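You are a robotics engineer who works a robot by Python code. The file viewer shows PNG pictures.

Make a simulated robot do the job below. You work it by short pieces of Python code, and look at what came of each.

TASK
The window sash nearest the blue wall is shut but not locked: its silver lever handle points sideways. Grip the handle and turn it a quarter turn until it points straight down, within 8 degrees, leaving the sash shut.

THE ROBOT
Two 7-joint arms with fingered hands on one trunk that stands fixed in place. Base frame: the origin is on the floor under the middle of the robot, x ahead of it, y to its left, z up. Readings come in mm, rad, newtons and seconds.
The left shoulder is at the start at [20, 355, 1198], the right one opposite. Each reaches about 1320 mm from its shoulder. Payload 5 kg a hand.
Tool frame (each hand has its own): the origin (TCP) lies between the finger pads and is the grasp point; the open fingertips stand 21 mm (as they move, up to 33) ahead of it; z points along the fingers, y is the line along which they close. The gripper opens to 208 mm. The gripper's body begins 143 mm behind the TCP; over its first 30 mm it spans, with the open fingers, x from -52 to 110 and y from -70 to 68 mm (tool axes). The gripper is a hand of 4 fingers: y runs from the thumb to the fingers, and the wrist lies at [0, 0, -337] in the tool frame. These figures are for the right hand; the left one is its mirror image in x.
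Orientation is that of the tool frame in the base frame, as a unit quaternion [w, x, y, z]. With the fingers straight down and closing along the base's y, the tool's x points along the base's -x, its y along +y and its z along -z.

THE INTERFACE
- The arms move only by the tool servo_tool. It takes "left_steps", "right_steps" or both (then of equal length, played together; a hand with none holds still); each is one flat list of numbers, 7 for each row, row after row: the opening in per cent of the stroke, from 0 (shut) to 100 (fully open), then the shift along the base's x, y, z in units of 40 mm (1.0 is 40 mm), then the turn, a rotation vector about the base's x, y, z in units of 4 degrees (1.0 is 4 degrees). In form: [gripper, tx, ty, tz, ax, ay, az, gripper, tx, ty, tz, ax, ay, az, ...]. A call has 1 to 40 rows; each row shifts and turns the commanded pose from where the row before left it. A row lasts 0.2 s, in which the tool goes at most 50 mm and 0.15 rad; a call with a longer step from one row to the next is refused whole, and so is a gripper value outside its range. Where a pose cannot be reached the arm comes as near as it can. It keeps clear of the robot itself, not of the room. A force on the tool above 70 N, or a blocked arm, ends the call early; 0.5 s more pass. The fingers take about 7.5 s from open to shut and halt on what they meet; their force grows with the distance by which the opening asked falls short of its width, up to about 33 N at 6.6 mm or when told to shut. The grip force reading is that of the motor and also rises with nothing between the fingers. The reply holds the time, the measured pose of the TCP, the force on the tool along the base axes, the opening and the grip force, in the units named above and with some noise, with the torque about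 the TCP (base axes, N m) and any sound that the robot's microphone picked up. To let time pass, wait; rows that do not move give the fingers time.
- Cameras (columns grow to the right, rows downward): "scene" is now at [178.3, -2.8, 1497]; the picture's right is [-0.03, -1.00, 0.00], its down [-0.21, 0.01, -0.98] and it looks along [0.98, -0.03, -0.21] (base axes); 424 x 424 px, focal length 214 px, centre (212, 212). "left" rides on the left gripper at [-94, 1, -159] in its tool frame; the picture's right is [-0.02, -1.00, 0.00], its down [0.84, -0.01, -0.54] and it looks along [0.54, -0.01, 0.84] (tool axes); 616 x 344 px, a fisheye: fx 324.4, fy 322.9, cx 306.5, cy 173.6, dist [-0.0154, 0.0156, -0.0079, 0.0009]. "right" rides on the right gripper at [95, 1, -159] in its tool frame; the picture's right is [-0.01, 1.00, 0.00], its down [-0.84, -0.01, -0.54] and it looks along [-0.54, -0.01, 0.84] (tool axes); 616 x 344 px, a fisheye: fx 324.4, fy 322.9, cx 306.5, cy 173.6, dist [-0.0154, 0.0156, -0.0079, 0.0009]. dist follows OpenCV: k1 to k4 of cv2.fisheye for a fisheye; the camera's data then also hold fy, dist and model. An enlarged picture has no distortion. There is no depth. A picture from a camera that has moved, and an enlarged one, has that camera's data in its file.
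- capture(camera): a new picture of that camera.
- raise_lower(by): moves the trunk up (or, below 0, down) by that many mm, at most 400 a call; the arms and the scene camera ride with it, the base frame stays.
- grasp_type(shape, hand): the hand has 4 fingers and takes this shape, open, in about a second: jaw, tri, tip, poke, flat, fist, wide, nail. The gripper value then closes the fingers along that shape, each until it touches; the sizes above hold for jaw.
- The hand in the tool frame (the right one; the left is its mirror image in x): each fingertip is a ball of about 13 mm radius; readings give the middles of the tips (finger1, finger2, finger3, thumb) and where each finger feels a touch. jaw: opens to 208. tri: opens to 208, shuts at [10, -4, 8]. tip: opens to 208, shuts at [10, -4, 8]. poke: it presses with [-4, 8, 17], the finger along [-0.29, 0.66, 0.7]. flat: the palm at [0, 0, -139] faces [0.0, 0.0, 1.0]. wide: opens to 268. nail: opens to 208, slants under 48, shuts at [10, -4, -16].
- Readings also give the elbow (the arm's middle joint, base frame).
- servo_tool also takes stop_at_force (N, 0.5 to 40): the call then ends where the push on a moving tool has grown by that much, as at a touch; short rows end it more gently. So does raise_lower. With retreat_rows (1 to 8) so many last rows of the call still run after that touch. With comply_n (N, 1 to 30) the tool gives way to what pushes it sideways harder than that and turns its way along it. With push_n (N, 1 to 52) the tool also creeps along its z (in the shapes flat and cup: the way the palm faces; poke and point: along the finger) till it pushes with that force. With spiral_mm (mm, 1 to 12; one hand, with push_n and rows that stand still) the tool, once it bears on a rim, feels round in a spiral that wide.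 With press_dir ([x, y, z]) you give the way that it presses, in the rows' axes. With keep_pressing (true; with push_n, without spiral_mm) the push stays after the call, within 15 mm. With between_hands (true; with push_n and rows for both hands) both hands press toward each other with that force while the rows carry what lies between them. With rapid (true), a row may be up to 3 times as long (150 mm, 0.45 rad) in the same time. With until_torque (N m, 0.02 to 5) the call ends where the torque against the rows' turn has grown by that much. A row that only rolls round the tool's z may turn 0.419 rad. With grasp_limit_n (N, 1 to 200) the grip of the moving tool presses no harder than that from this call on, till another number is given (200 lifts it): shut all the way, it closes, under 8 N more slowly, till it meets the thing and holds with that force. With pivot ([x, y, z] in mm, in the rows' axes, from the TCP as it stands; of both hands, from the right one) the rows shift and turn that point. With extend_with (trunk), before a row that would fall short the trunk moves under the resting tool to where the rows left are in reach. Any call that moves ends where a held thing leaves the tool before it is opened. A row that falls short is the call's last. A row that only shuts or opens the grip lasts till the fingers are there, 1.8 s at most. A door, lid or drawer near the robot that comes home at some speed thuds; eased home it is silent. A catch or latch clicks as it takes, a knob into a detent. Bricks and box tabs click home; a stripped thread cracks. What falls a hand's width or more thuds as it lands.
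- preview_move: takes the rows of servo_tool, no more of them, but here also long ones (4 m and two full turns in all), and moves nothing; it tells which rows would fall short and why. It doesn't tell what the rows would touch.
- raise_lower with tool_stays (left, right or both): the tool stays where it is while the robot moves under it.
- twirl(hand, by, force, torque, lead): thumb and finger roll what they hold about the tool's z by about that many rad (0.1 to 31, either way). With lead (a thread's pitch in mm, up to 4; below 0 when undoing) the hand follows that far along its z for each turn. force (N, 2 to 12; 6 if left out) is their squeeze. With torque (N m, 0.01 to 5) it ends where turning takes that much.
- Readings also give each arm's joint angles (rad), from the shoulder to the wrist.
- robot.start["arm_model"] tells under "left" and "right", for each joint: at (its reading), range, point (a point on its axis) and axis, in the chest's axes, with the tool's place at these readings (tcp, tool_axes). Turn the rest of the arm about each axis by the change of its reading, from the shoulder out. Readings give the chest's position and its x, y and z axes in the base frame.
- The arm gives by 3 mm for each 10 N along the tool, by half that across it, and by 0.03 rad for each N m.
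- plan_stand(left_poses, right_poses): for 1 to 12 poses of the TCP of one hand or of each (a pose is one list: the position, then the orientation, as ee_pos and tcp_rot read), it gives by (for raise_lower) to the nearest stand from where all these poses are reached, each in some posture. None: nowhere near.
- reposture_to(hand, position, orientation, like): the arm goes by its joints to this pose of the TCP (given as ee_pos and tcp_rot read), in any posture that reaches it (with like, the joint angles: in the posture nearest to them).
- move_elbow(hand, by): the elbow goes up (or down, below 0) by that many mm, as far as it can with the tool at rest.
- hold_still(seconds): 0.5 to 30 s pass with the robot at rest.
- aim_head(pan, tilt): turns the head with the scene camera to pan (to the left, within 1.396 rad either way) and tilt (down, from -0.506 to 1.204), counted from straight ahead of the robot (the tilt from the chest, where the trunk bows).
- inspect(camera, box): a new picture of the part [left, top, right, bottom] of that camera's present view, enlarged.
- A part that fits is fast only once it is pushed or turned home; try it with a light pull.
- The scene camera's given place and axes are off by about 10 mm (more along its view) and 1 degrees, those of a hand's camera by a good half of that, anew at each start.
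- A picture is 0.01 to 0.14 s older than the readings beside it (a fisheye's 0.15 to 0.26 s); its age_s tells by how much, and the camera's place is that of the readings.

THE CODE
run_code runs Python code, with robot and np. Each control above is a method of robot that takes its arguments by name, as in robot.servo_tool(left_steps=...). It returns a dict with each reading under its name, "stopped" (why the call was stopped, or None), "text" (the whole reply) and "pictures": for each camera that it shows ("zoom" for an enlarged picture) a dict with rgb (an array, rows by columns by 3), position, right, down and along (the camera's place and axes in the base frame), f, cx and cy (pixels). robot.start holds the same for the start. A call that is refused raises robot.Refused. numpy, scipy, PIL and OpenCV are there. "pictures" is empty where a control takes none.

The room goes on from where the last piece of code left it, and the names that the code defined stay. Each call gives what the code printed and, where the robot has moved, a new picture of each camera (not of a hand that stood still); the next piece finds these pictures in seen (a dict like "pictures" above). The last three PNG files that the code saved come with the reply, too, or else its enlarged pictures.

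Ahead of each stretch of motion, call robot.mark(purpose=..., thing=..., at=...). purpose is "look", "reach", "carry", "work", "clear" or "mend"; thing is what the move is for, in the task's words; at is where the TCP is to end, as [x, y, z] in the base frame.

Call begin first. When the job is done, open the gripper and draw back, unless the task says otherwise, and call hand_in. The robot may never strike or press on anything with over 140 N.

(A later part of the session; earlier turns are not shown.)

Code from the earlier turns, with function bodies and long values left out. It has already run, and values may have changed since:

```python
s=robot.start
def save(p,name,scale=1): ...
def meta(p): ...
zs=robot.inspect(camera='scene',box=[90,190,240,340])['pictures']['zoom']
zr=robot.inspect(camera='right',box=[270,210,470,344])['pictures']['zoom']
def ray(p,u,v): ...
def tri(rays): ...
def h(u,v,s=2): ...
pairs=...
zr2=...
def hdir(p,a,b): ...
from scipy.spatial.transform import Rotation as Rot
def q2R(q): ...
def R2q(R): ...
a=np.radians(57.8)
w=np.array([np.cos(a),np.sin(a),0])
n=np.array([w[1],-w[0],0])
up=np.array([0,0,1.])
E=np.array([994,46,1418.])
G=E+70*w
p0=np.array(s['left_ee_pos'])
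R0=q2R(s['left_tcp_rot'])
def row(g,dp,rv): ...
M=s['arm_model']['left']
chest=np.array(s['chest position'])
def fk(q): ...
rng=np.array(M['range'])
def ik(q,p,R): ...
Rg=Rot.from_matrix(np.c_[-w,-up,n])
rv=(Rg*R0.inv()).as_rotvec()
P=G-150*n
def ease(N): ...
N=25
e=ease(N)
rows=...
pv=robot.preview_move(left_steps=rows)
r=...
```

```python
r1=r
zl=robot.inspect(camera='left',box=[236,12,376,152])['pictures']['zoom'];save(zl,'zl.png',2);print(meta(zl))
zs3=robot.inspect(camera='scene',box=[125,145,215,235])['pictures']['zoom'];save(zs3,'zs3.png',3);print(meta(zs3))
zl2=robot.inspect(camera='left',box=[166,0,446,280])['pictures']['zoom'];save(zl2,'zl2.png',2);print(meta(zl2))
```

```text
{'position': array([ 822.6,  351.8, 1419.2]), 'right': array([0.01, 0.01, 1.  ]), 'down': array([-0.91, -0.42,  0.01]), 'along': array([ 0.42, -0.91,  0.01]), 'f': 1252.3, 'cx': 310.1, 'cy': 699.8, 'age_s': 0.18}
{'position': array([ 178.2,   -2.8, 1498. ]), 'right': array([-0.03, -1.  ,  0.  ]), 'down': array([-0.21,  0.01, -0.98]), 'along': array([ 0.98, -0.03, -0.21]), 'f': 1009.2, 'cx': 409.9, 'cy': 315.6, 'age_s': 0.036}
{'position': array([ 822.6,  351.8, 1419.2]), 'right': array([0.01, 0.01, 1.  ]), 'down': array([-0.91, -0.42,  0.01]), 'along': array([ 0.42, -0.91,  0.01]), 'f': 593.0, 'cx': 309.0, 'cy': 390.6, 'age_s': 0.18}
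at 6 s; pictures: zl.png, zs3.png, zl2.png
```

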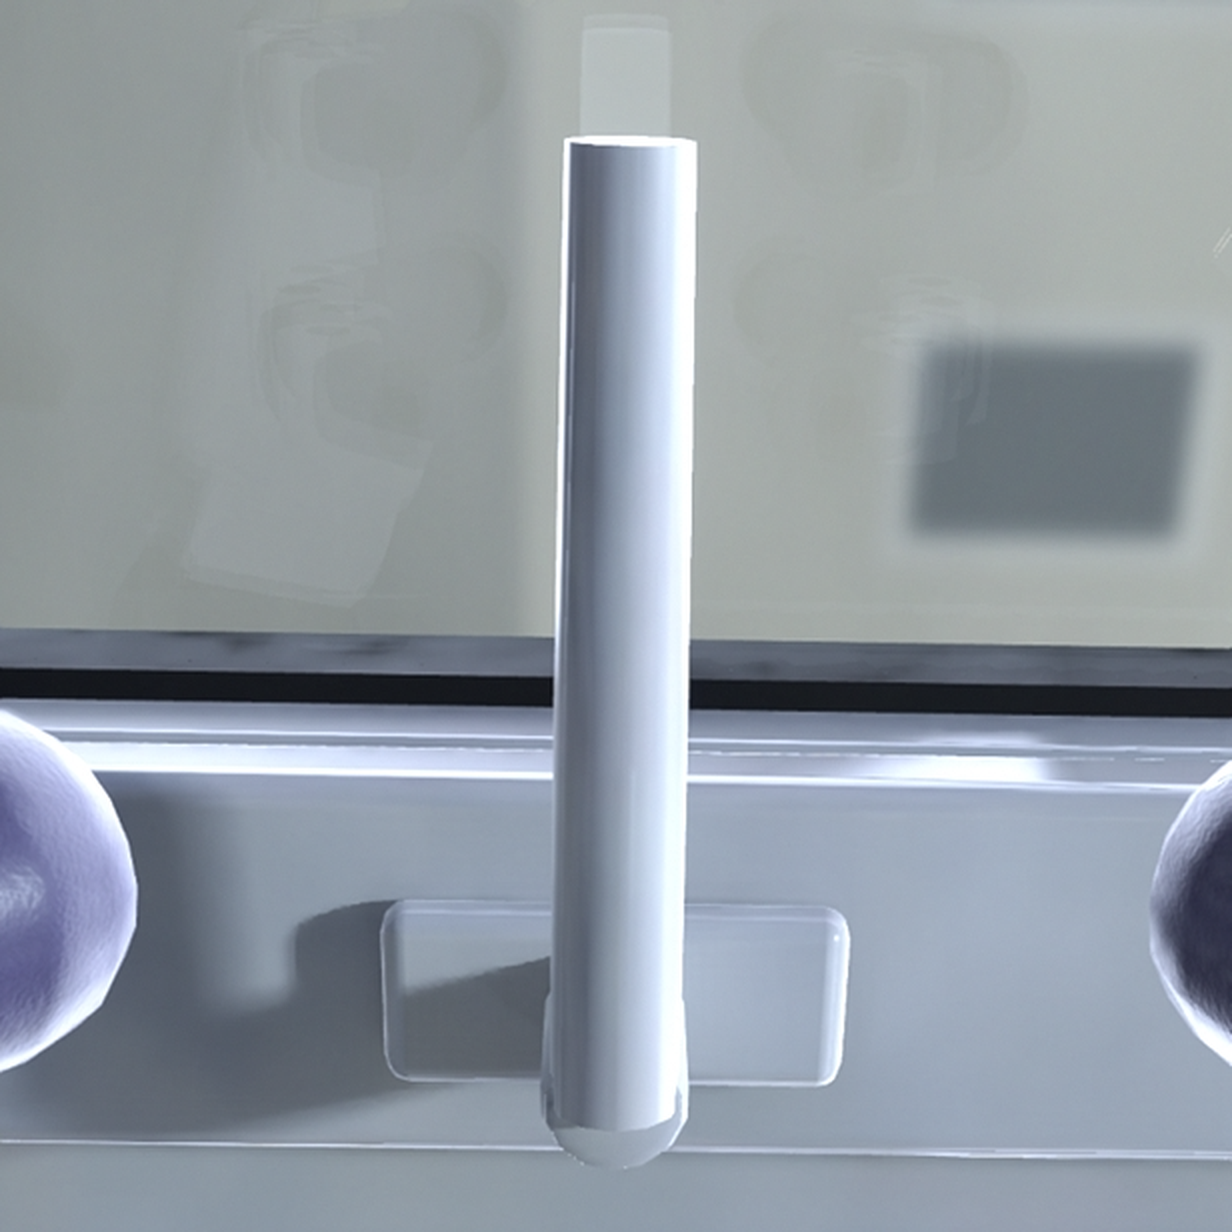

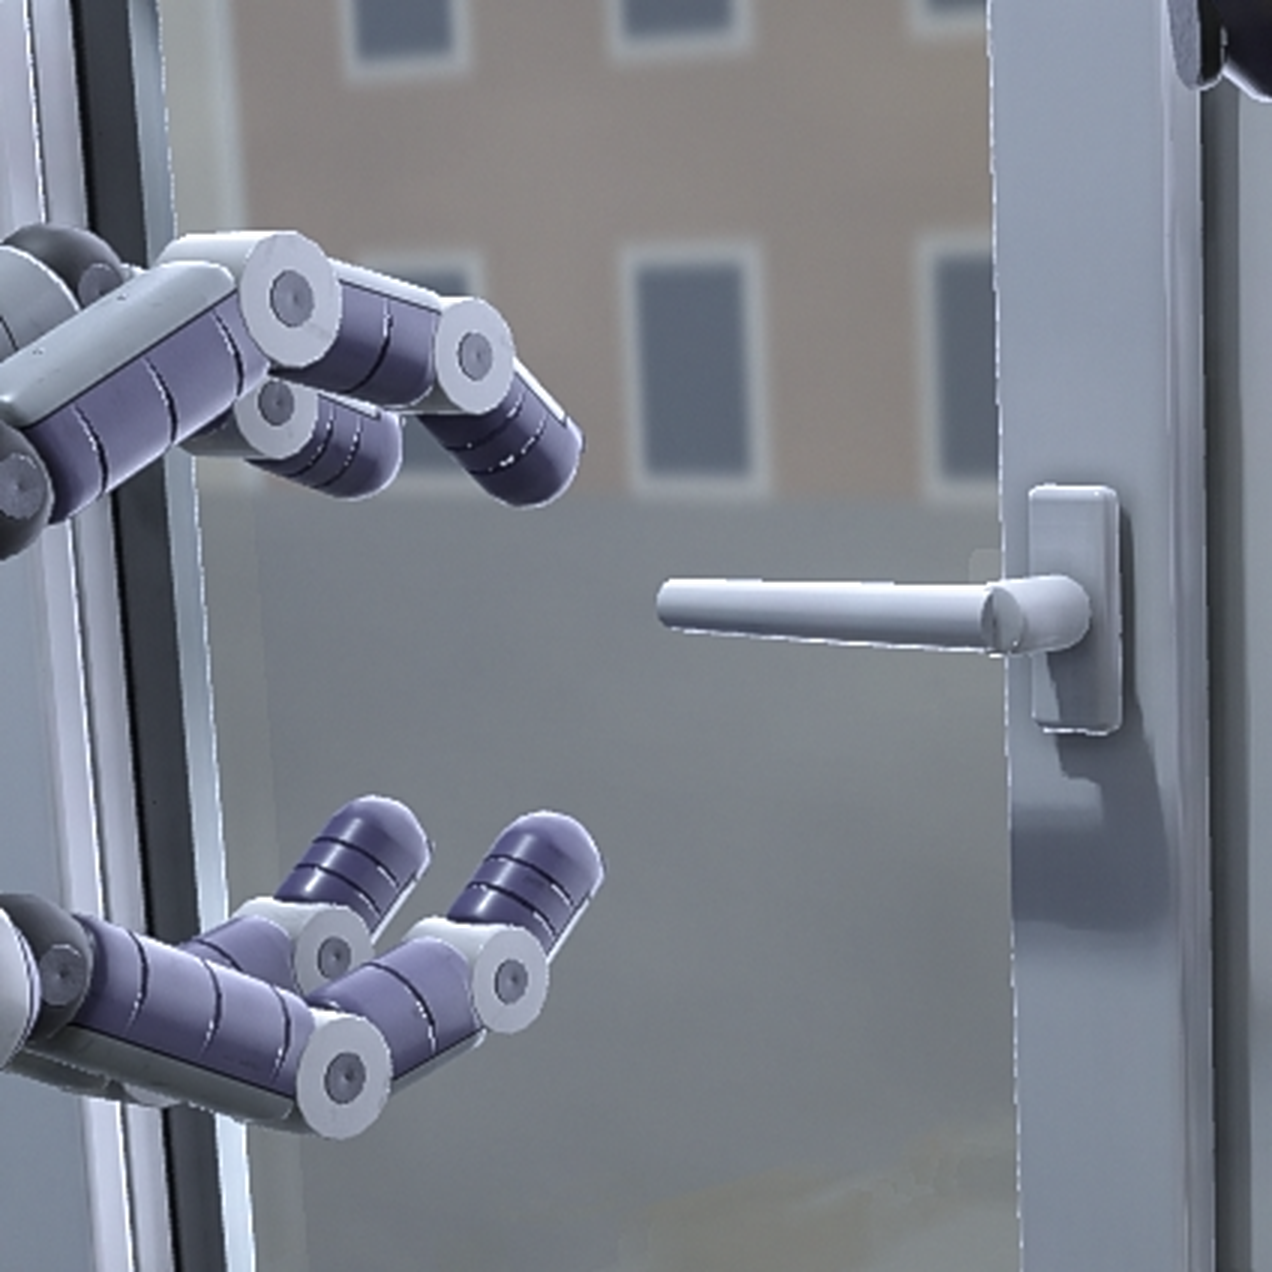

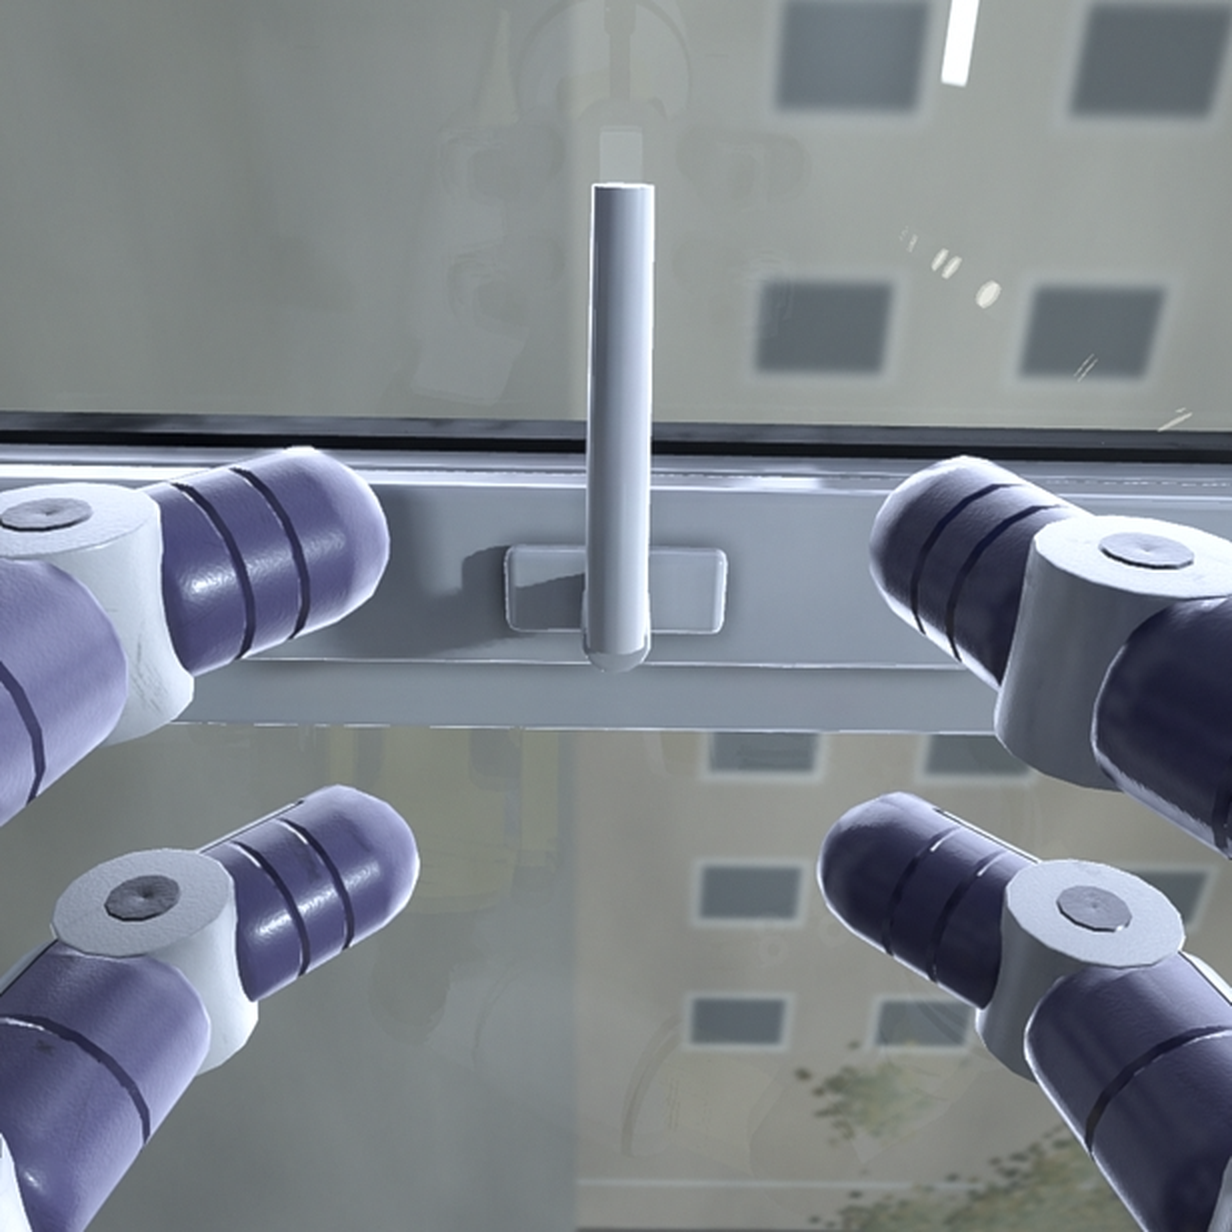

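```python
np.set_printoptions(precision=3,suppress=True,linewidth=150)
def proj(p,X,s=1):
    d=X-p['position'];z=d@p['along'];u=p['cx']+p['f']*(d@p['right'])/z;v=p['cy']+p['f']*(d@p['down'])/z
    return np.array([(u+.5)*s-.5,(v+.5)*s-.5])
pc=np.array(r1['left_ee_pos']);Rc=q2R(r1['left_tcp_rot']);tips=pc+Rc.apply(np.array(r1['left_fingertips']))
obs_l=[(300,540),(344,862),(893,870),(958,548)];obs_s=[(378,847),(550,863),(528,455),(351,448)]
for t,a_,b_ in zip(tips,obs_l,obs_s): print(t,proj(zl2,t,2),a_,proj(zs3,t,3),b_)
from scipy.optimize import least_squares
def adj(p,x):
    q=dict(p);R=Rot.from_rotvec(x[3:6]);q['position']=p['position']+x[:3]
    for k in('right','down','along'):q[k]=R.apply(p[k])
    return q
def res(x):
    cs,cl,cr=x[0:6],x[6:12],x[12:18];Ee=x[18:21];an=x[21];L=x[22];dn=x[23];hp=x[24]
    ww=np.array([np.cos(an),np.sin(an),0]);nn=np.array([ww[1],-ww[0],0])
    o=[cs[:3]/7,cs[3:]/np.radians(.7),cl[:3]/4,cl[3:]/np.radians(.4),cr[:3]/4,cr[3:]/np.radians(.4)]
    for t,a_,b_ in zip(tips,obs_l,obs_s):
        o+=[(proj(adj(zl2,cl),t,2)-a_)/6,(proj(adj(zs3,cs),t,3)-b_)/4]
    T=Ee+L*ww;B=Ee+dn*nn
    o+=[(proj(adj(zl,cl),Ee,2)-(615,1100))/5,(proj(adj(zl,cl),T,2)-(630,142))/3,(proj(adj(zl,cl),B,2)-(616,1000))/8]
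    o+=[(proj(adj(zs3,cs),Ee,3)-(997,619))/3,(proj(adj(zs3,cs),T,3)-(668,604))/3,(proj(adj(zs3,cs),B,3)-(1064,610))/5]
    o+=[(proj(adj(zr2,cr),Ee,2)-(645,1012))/4,(proj(adj(zr2,cr),T,2)-(1025,1188))/4,(proj(adj(zr2,cr),B,2)-(541,1063))/8]
    # mirror image of the hand camera gives the glass normal
    for p_,c_,a_,b_ in((zs,cs,h(57,440),h(847,742)),(zr,cr,h(1059,648),h(160,0)),(zr,cr,h(850,794),h(372,498))):
        pp=adj(p_,c_);m=np.cross(ray(pp,*a_)[1],ray(pp,*b_)[1]);o+=[[m@ww/np.linalg.norm(m)/0.003]]
    for p_,c_,a_,b_ in((zs3,cs,h(987,0,3),h(1022,1271,3)),(zl,cl,h(0,1141),h(1231,1158)),(zr2,cr,h(465,0),h(597,1231))):
        pp=adj(p_,c_);m=np.cross(ray(pp,*a_)[1],ray(pp,*b_)[1]);o+=[[m@up/np.linalg.norm(m)/0.003]]
    for k,(a_,b_) in pairs.items():
        (o1,d1),(o2,d2)=ray(adj(zs,cs),*h(*a_)),ray(adj(zr,cr),*h(*b_));m=np.cross(d1,d2);o+=[[(o1-o2)@m/np.linalg.norm(m)/3]]
    return np.concatenate(o)
x0=np.r_[np.zeros(18),E,a,120,35,35]
sol=least_squares(res,x0,x_scale='jac');x=sol.x
print(x[:18].reshape(3,6),x[18:21],np.degrees(x[21]),x[22:24],sol.cost);print(sol.fun)
J=sol.jac[:,:24];print(np.sqrt(np.diag(np.linalg.inv(J.T@J)))[18:])
print('raw',tri([ray(zl,*h(615,1100)),ray(zs3,*h(997,619,3))]),tri([ray(zl,*h(630,142)),ray(zs3,*h(668,604,3))]))
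```

```text
[ 927.954  205.902 1369.309] [276.868 550.787] (300, 540) [316.55  825.123] (378, 847)
[ 896.987  157.926 1369.67 ] [324.312 862.087] (344, 862) [483.309 844.791] (550, 863)
[ 896.502  157.68  1468.071] [887.65  871.925] (893, 870) [461.973 428.552] (528, 455)
[ 928.413  205.649 1468.908] [944.266 558.572] (958, 548) [292.04  419.678] (351, 448)
[[-5.751 10.434 -1.165  0.011 -0.008  0.003]
 [-1.488  0.678 -1.979  0.002  0.003 -0.   ]
 [ 2.046 -2.223  0.086 -0.001  0.002  0.001]] [1007.074   53.647 1417.4  ] 57.62445786764013 [119.794  31.28 ] 12.328192105096013
[-0.822  1.491 -0.166  0.91  -0.644  0.247 -0.372  0.17  -0.495  0.323  0.408 -0.069  0.512 -0.556  0.021 -0.148  0.218  0.108 -0.495  0.776  0.686
  0.393 -0.441 -1.222 -0.556  0.733  1.37  -0.75  -0.865 -0.226  0.282  0.847  0.881 -0.126  0.058 -0.468 -0.307  0.044  0.061  0.813  0.398 -0.079
 -0.587 -0.496 -0.352 -0.196 -0.035  0.985  0.112 -1.394 -0.616  0.685 -0.375 -0.204  0.136 -0.354  0.251  0.359  0.337 -0.172 -0.347  0.095  1.512
  0.51  -1.018 -0.457]
[1.607 1.143 0.704 0.005 0.802 1.548]
raw (array([1015.439,   40.586, 1415.866]), [4.8, 4.8]) (array([1086.48 ,  142.433, 1414.607]), [6.2, 6.2])
at 6 s; pictures: none, as the robot has not moved
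```

```python
cal=x.copy();E=x[18:21].copy();a=x[21];w=np.array([np.cos(a),np.sin(a),0]); n=np.array([w[1],-w[0],0])
G=E+70*w-5*n; Rg=Rot.from_matrix(np.c_[-w,-up,n]); rv=(Rg*Rc.inv()).as_rotvec()
D=G-pc; print(D@n,D@w,D[2],np.degrees(rv))
N=10;e=ease(N);el=np.r_[ease(6),np.ones(4)];rows=[]
Dn=(D@n)*n;Dl=D-Dn
for i in range(N):
    rows+=row(36-(36-19)*(i+1)/N,Dn*(e[i+1]-e[i])+Dl*(el[i+1]-el[i]),rv*(el[i+1]-el[i]))
robot.mark(purpose='reach',thing='silver lever handle',at=[float(v) for v in G])
r=robot.servo_tool(left_steps=rows); r2=r
def show(r): print('\n'.join(l for l in r['text'].split('\n') if not l.startswith(('right','chest','head','trunk'))))
show(r);print(G)
zs4=robot.inspect(camera='scene',box=[150,155,220,225])['pictures']['zoom'];save(zs4,'zs4.png',3)
zl4=robot.inspect(camera='left',box=[166,50,446,330])['pictures']['zoom'];save(zl4,'zl4.png',2)
print(proj(adj(zl4,cal[6:12]),E,2),proj(adj(zl4,cal[6:12]),E+120*w,2))
```

```text
152.07001739526643 12.517084058923675 -1.3000663251746118 [-0.071 -0.039 -0.036]
time_s: 8.1
left_ee_pos: [1040.7, 114.8, 1418.4]
left_tcp_rot: [0.341, -0.339, 0.62, -0.62]
left_ft_force: [-0.1, -0.1, 0.6]
left_torque: [-0.01, -0.02, -0.04]
left_finger_gap: 38.5
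left_grip_force: 0.1
left_shape: jaw
left_fingertips: [[-29.4, 29.5, 9.0], [29.1, 27.9, 7.7], [28.5, -28.5, 6.7], [-29.2, -31.7, 7.6]]
left_joint angles: [1.986, 0.627, -1.763, 1.494, -2.536, 0.295, 1.279]
left_elbow: [422.8, 622.3, 1365.8]
left joints allow a turn about the tool's z of: [4.712, -3.491]
[1040.334  115.443 1417.4  ]
[614.563 782.388] [624.534 133.026]
at 8 s; pictures: scene, left, zs4.png, zl4.png
```

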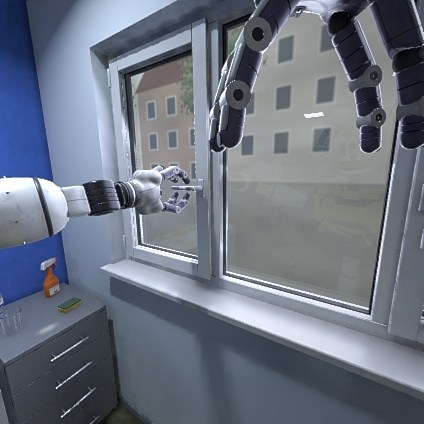

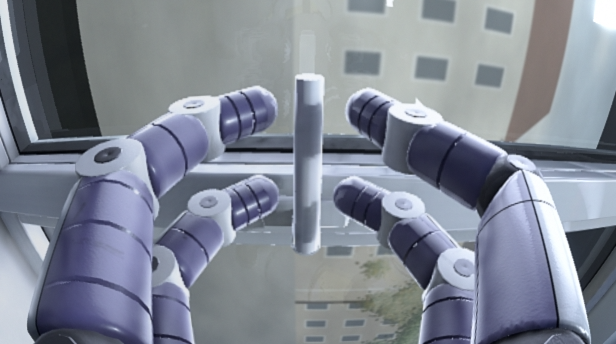

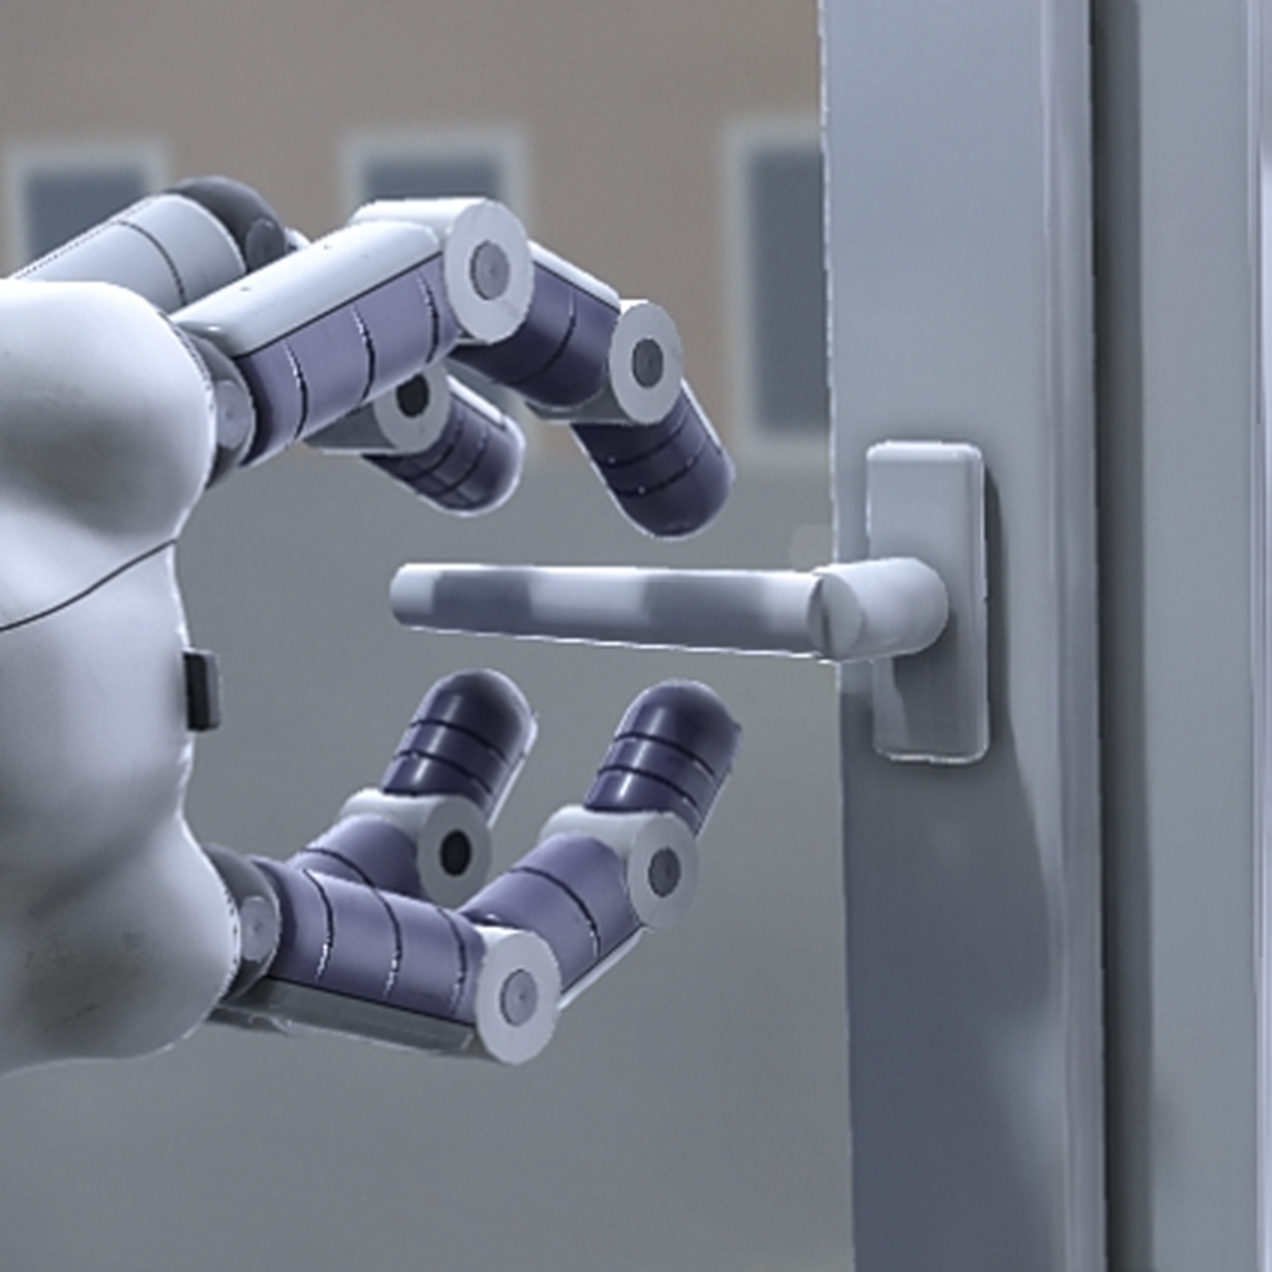

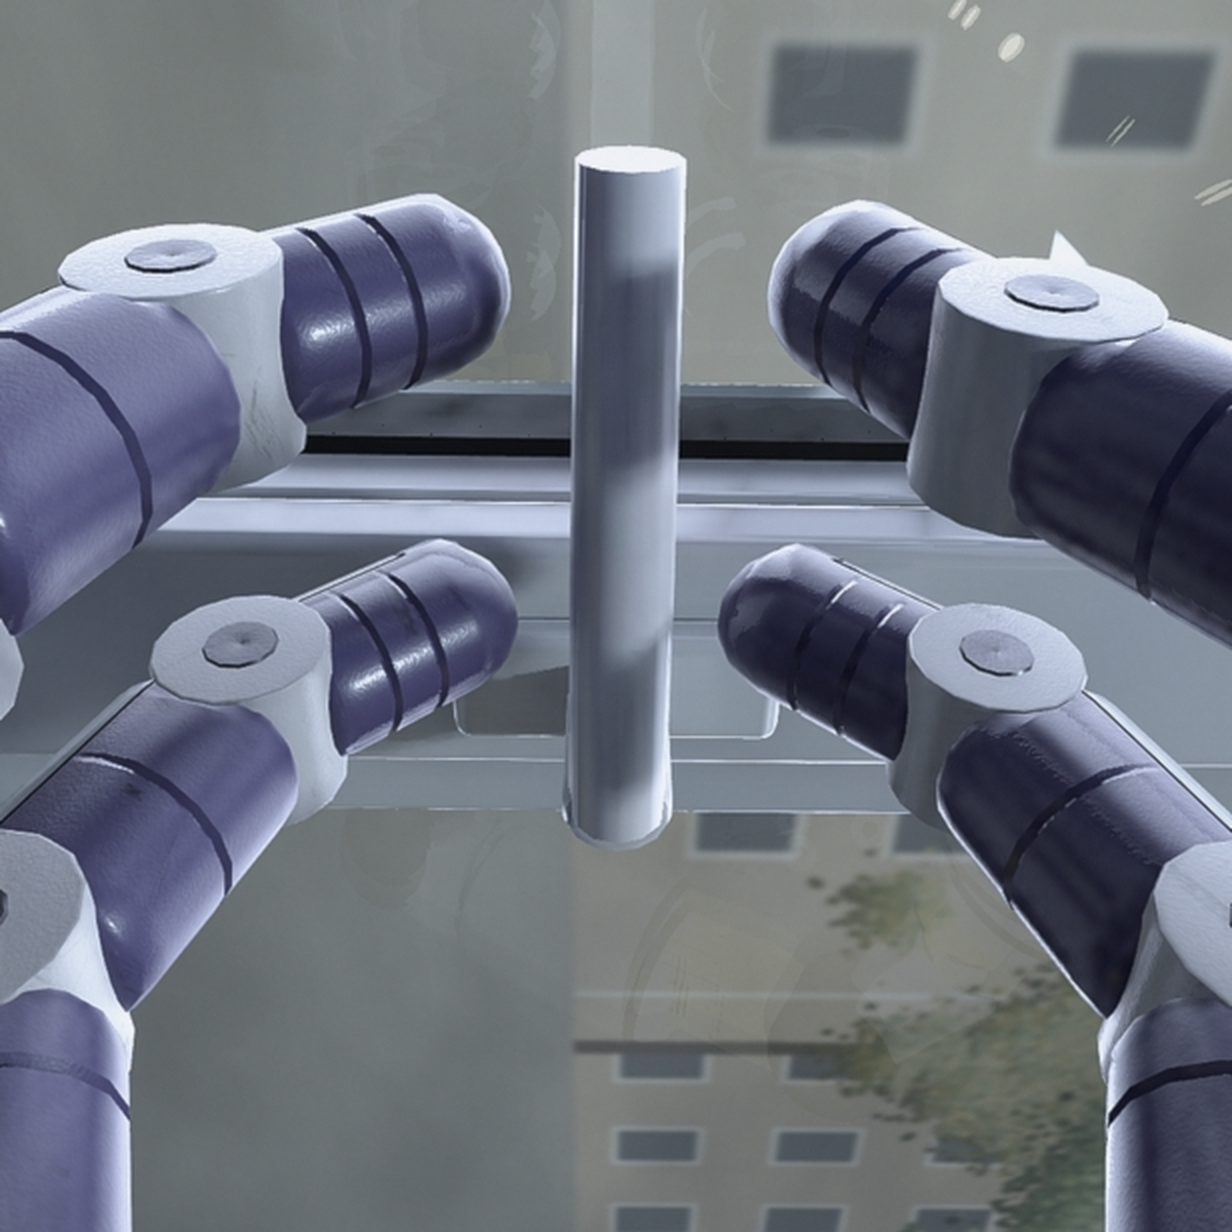

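```python
pc2=np.array(r2['left_ee_pos']);Rc2=q2R(r2['left_tcp_rot'])
rr=robot.capture(camera='left'); print({k:v for k,v in rr.items() if k.startswith('left')})
tips2=pc2+Rc2.apply(np.array(r2['left_fingertips']))
ol2=[(420,285),(443,617),(795,620),(858,290)];os2=[(480,722),(680,737),(672,480),(468,462)]
def res2(x):
    cs,cl=x[0:6],x[6:12];Ee=x[18:21];an=x[21];L=x[22];rad=x[24]
    ww=np.array([np.cos(an),np.sin(an),0]);T=Ee+L*ww
    o=[res(x),(proj(adj(zl4,cl),Ee,2)-(617,810))/5,(proj(adj(zl4,cl),T,2)-(631,160))/2]
    o+=[(proj(adj(zs4,cs),Ee,3)-(825,617))/3,(proj(adj(zs4,cs),T,3)-(404,597))/3]
    for t,a_,b_ in zip(tips2,ol2,os2): o+=[(proj(adj(zl4,cl),t,2)-a_)/6,(proj(adj(zs4,cs),t,3)-b_)/5]
    for p_,wd in((zl,133),(zl4,111)):
        pp=adj(p_,cl);o+=[[(np.linalg.norm(proj(pp,T+rad*up,2)-proj(pp,T-rad*up,2))-wd)/1.5]]
    return np.concatenate(o)
x0=cal.copy();x0[24]=8
sol=least_squares(res2,x0,x_scale='jac');x=sol.x
print(x[:18].reshape(3,6),x[18:21],np.degrees(x[21]),x[22:25],sol.cost)
ww=np.array([np.cos(x[21]),np.sin(x[21]),0])
print('pivot in tool',Rc2.inv().apply(x[18:21]-pc2),'tip',Rc2.inv().apply(x[18:21]+x[22]*ww-pc2))
```

```text
{}
[[-10.601  12.488  -5.43    0.009  -0.015  -0.001]
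 [  4.251  -0.635  -2.749  -0.002  -0.     -0.016]
 [  0.582  -1.078   0.265  -0.001   0.001  -0.003]] [1005.304   52.719 1418.328] 57.37293092936892 [119.177  32.018   7.393] 41.85058180231801
pivot in tool [71.376 -0.101  3.529] tip [-47.801   0.195   3.751]
at 8 s; pictures: none, as the robot has not moved
```

```python
cal=x.copy();E=x[18:21].copy();a=np.radians(57.5);w=np.array([np.cos(a),np.sin(a),0]); n=np.array([w[1],-w[0],0])
robot.mark(purpose='reach',thing='silver lever handle',at=[float(v) for v in pc2])
r=robot.servo_tool(left_steps=row(0,[0,0,0],[0,0,0])*3); r3=r; show(r)
F=np.array(r['left_ft_force']);print('F n,w,up',F@n,F@w,F[2])
zs5=robot.inspect(camera='scene',box=[150,155,220,225])['pictures']['zoom'];save(zs5,'zs5.png',2)
zl5=robot.inspect(camera='left',box=[166,50,446,330])['pictures']['zoom'];save(zl5,'zl5.png',1)
```

```text
time_s: 10.3
left_ee_pos: [1041.2, 114.5, 1418.7]
left_tcp_rot: [0.343, -0.34, 0.619, -0.619]
left_ft_force: [0.4, -0.2, 1.2]
left_mean force: [0.08, 0.06, 0.7]
left_torque: [0.04, -0.04, 0.11]
left_finger_gap: 14.6
left_grip_force: 33.0
left_shape: jaw
left_fingertips: [[-28.2, 17.4, 7.5], [29.5, 17.9, 6.4], [29.2, -18.0, 7.6], [-29.9, -17.8, 8.6]]
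left_touch: [[-29.9, 7.5, 7.4], [29.1, 7.9, 5.5], [29.0, -9.6, 6.3], [-29.0, -9.2, 7.0]]
left_joint angles: [1.983, 0.625, -1.758, 1.494, -2.541, 0.3, 1.281]
left_elbow: [419.6, 622.8, 1366.7]
left joints allow a turn about the tool's z of: [4.712, -3.491]
F n,w,up 0.4448164999945191 0.046241554176152416 1.2
at 10 s; pictures: scene, left, zs5.png, zl5.png
```

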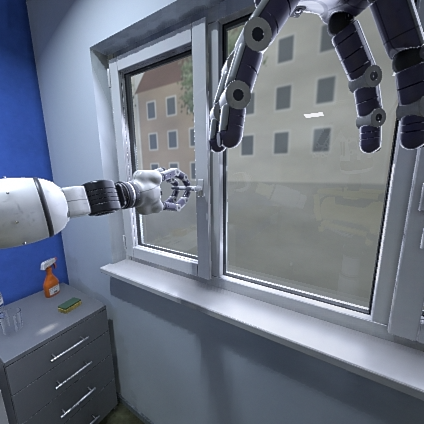

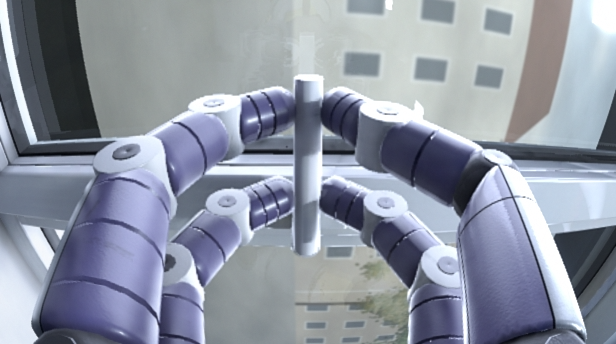

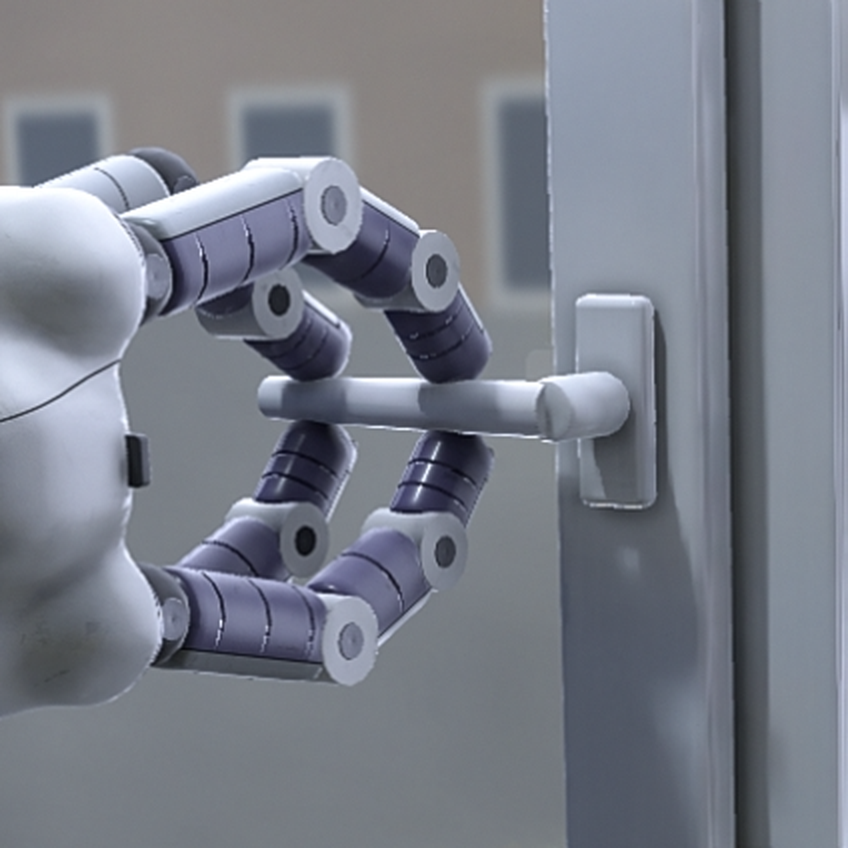

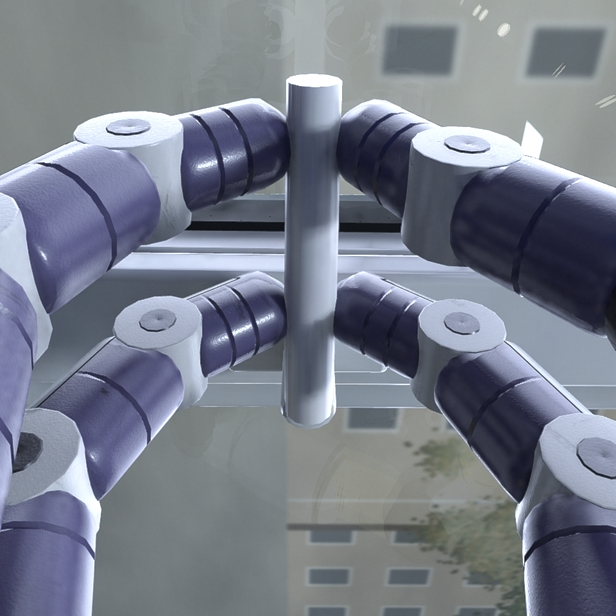

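```python
pc3=np.array(r3['left_ee_pos']);piv=E-pc3;print(piv,piv@w,piv@n)
steps=np.array([1.5,3]+[4]*20+[2.5,2,1]);print(steps.sum())
rows=[];prow=[];prev=pc3.copy();cum=0
for i,d in enumerate(steps):
    sh=n*0.5 if i<2 else np.zeros(3)
    rows+=row(0,sh,-n*np.radians(d));cum+=d
    q=E+Rot.from_rotvec(-n*np.radians(cum)).apply(pc3-E);prow+=row(0,q-prev+sh,-n*np.radians(d));prev=q
pv=robot.preview_move(left_steps=prow);print(pv['text'])
if 'every row' in pv['text']:
    robot.mark(purpose='work',thing='silver lever handle',at=[float(v) for v in prev+n])
    r=robot.servo_tool(left_steps=rows,pivot=[float(v) for v in piv],stop_at_force=35);r4=r;show(r);print(prev+n)
    F=np.array(r['left_ft_force']);print('F n,w,up',F@n,F@w,F[2],'turn',np.degrees((q2R(r['left_tcp_rot'])*q2R(r3['left_tcp_rot']).inv()).as_rotvec())@n)
    zs6=robot.inspect(camera='scene',box=[160,165,230,235])['pictures']['zoom'];save(zs6,'zs6.png',2)
    zl6=robot.inspect(camera='left',box=[166,50,446,330])['pictures']['zoom'];save(zl6,'zl6.png',2)
```

```text
[-35.896 -61.781  -0.372] -71.39271112289565 2.920574490511383
90.0
every row is in reach
left fingertips at the last pose, as now bent (base frame): [[999.0, 36.0, 1317.0], [1000.0, 36.0, 1375.0], [1019.0, 66.0, 1375.0], [1020.0, 66.0, 1317.0]]
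time_s: 15.7
left_ee_pos: [1006.1, 58.9, 1346.2]
left_tcp_rot: [0.182, 0.678, -0.206, 0.681]
left_ft_force: [4.1, 5.5, 5.2]
left_torque: [0.92, -0.26, 0.18]
left_finger_gap: 15.0
left_grip_force: 33.0
left_shape: jaw
left_fingertips: [[-29.5, 13.6, 7.1], [29.5, 17.9, 6.4], [28.9, -16.8, 7.3], [-29.4, -21.5, 8.1]]
left_touch: [[-29.4, 5.0, 6.4], [30.3, 8.9, 6.6], [29.2, -8.2, 6.9], [-29.2, -12.2, 8.6]]
left_joint angles: [1.431, 0.538, -1.065, 1.635, -2.56, 0.646, 2.316]
left_elbow: [475.2, 588.8, 1151.5]
left joints allow a turn about the tool's z of: [6.109, -1.745]
[1003.884   54.064 1346.936]
F n,w,up 0.5027570819252998 6.841581346192849 5.2 turn -88.27526692138761
at 16 s; pictures: scene, left, zs6.png, zl6.png
```

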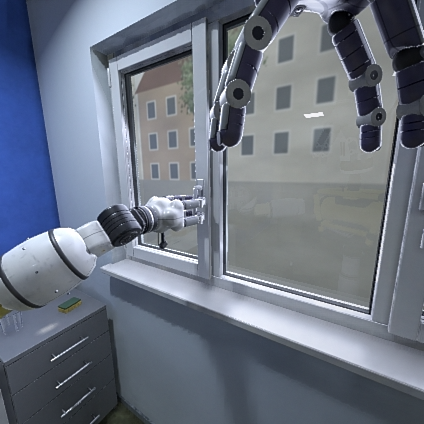

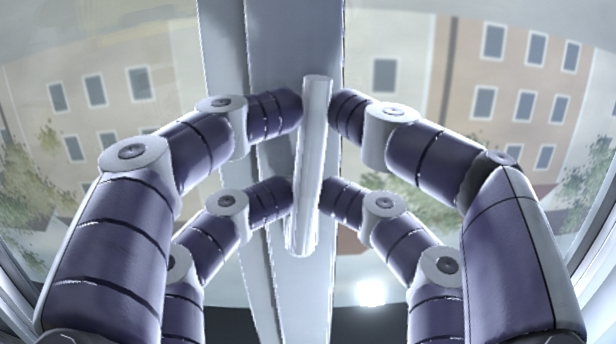

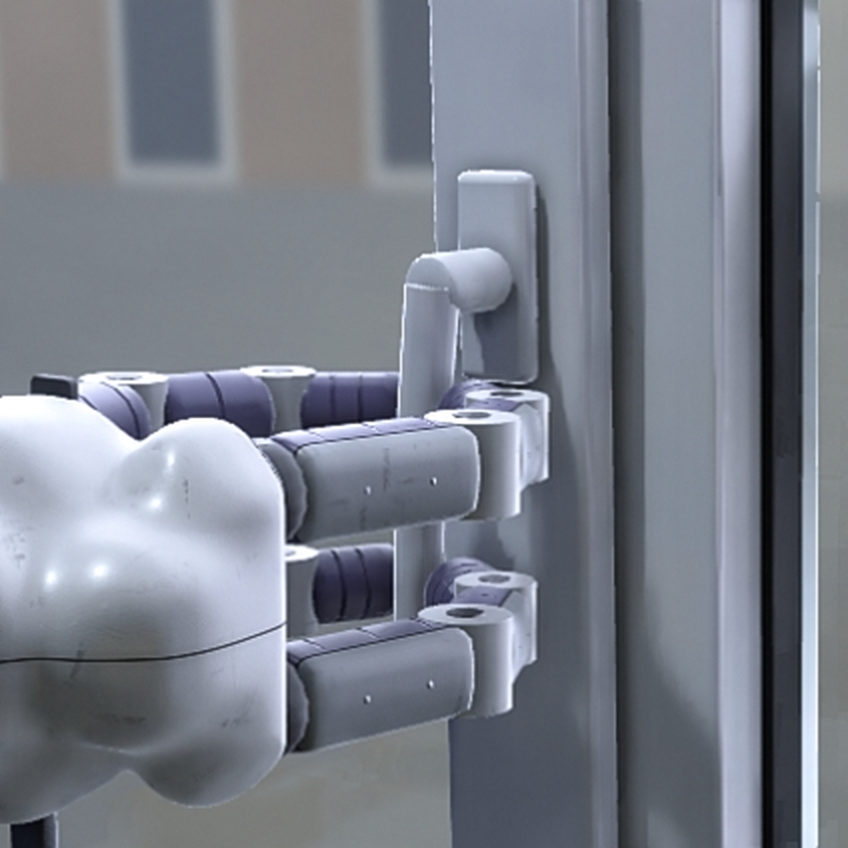

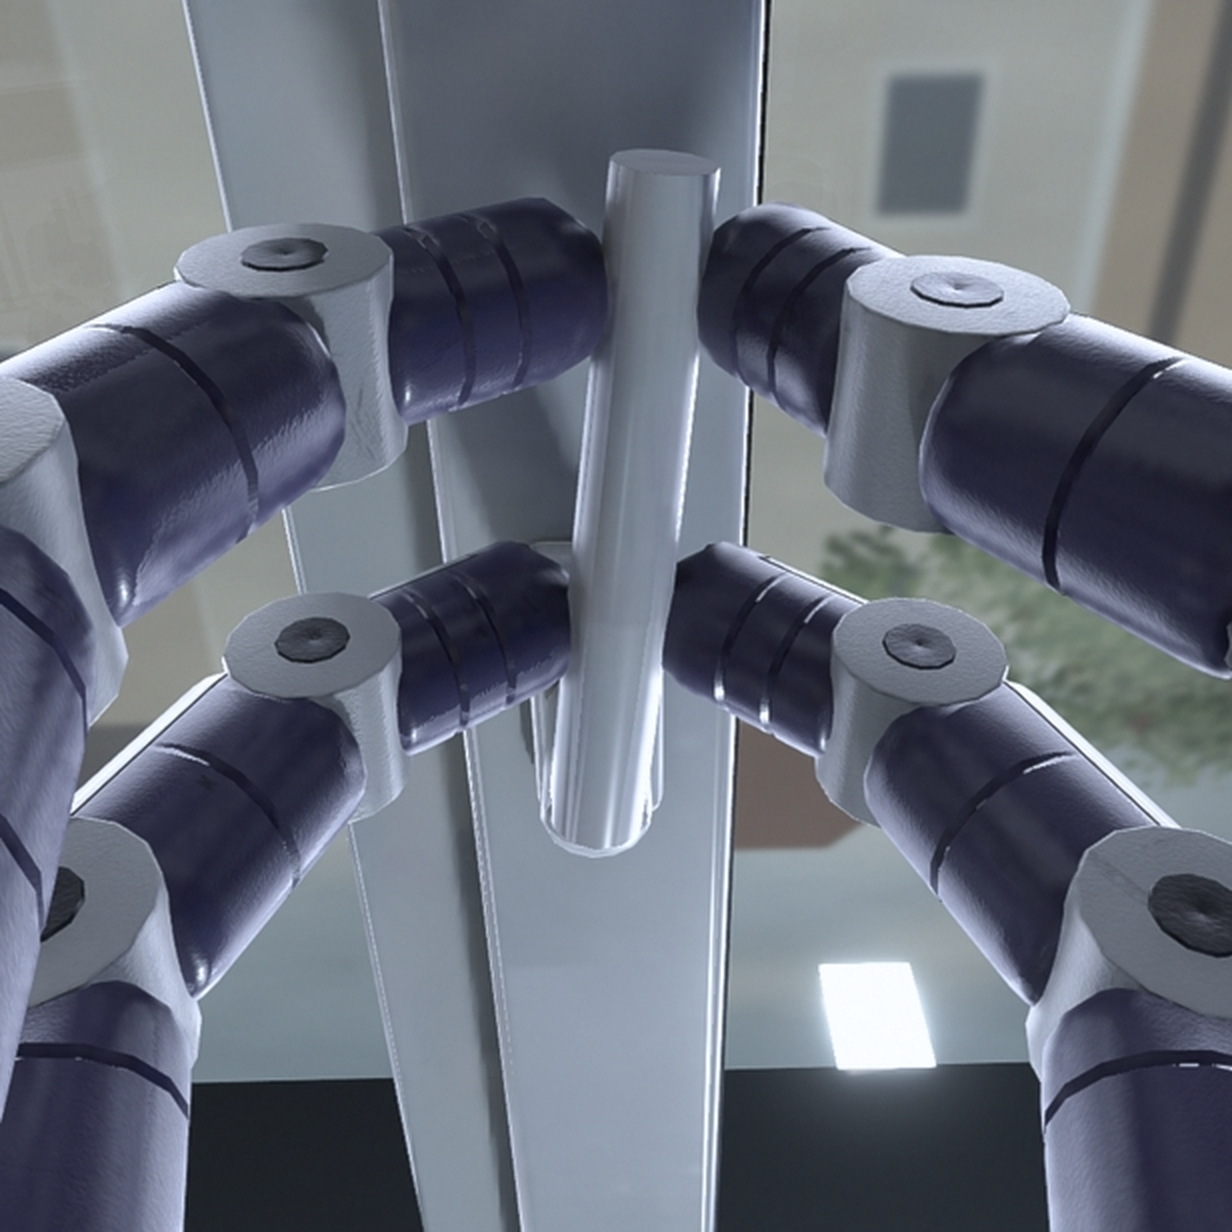

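```python
def onplane(p,u,v,P0):
    o,d=ray(p,u,v);return o+d*((P0-o)@n)/(d@n)
pp=adj(zl6,np.zeros(6))
A=onplane(pp,*h(597,812),E);B=onplane(pp,*h(665,162),E);d=B-A;print('lever off vertical',np.degrees(np.arctan2(d@w,-d[2])))
A=onplane(pp,*h(716,1231),E+42*n);B=onplane(pp,*h(766,0),E+42*n);d=B-A;print('stile',np.degrees(np.arctan2(d@w,-d[2])))
pc4=np.array(r4['left_ee_pos']);piv=E-pc4
rows=[]
for d in (1.5,1.5,1.5,1.0): rows+=row(0,[0,0,0],-n*np.radians(d))
tgt=E+Rot.from_rotvec(-n*np.radians(5.5)).apply(pc4-E)
robot.mark(purpose='work',thing='silver lever handle',at=[float(v) for v in tgt])
r=robot.servo_tool(left_steps=rows,pivot=[float(v) for v in piv],stop_at_force=15);r5=r;show(r)
F=np.array(r['left_ft_force']);print('F n,w,up',F@n,F@w,F[2],'turn',np.degrees((q2R(r['left_tcp_rot'])*q2R(r3['left_tcp_rot']).inv()).as_rotvec())@n)
zs7=robot.inspect(camera='scene',box=[160,165,230,235])['pictures']['zoom'];save(zs7,'zs7.png',2)
zl7=robot.inspect(camera='left',box=[166,50,446,330])['pictures']['zoom'];save(zl7,'zl7.png',2)
```

```text
lever off vertical 5.862016993338283
stile -0.20816001303588214
time_s: 17.0
left_ee_pos: [1000.8, 51.6, 1346.3]
left_tcp_rot: [0.214, 0.689, -0.174, 0.67]
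left_ft_force: [4.6, 5.5, 5.6]
left_torque: [0.78, -0.36, 0.09]
left_finger_gap: 15.4
left_grip_force: 33.2
left_shape: jaw
left_fingertips: [[-29.5, 13.6, 7.1], [29.5, 17.9, 6.4], [28.9, -16.8, 7.3], [-29.4, -21.5, 8.1]]
left_touch: [[-28.6, 5.4, 7.0], [30.4, 8.2, 5.8], [28.5, -8.0, 7.2], [-30.2, -12.0, 7.8]]
left_joint angles: [1.403, 0.515, -1.023, 1.642, -2.566, 0.681, 2.384]
left_elbow: [477.3, 579.5, 1140.5]
left joints allow a turn about the tool's z of: [6.283, -1.745]
heard: thud
F n,w,up 0.9244528048317426 7.1102311503662605 5.6 turn -93.75491647283707
at 17 s; pictures: scene, left, zs7.png, zl7.png
```

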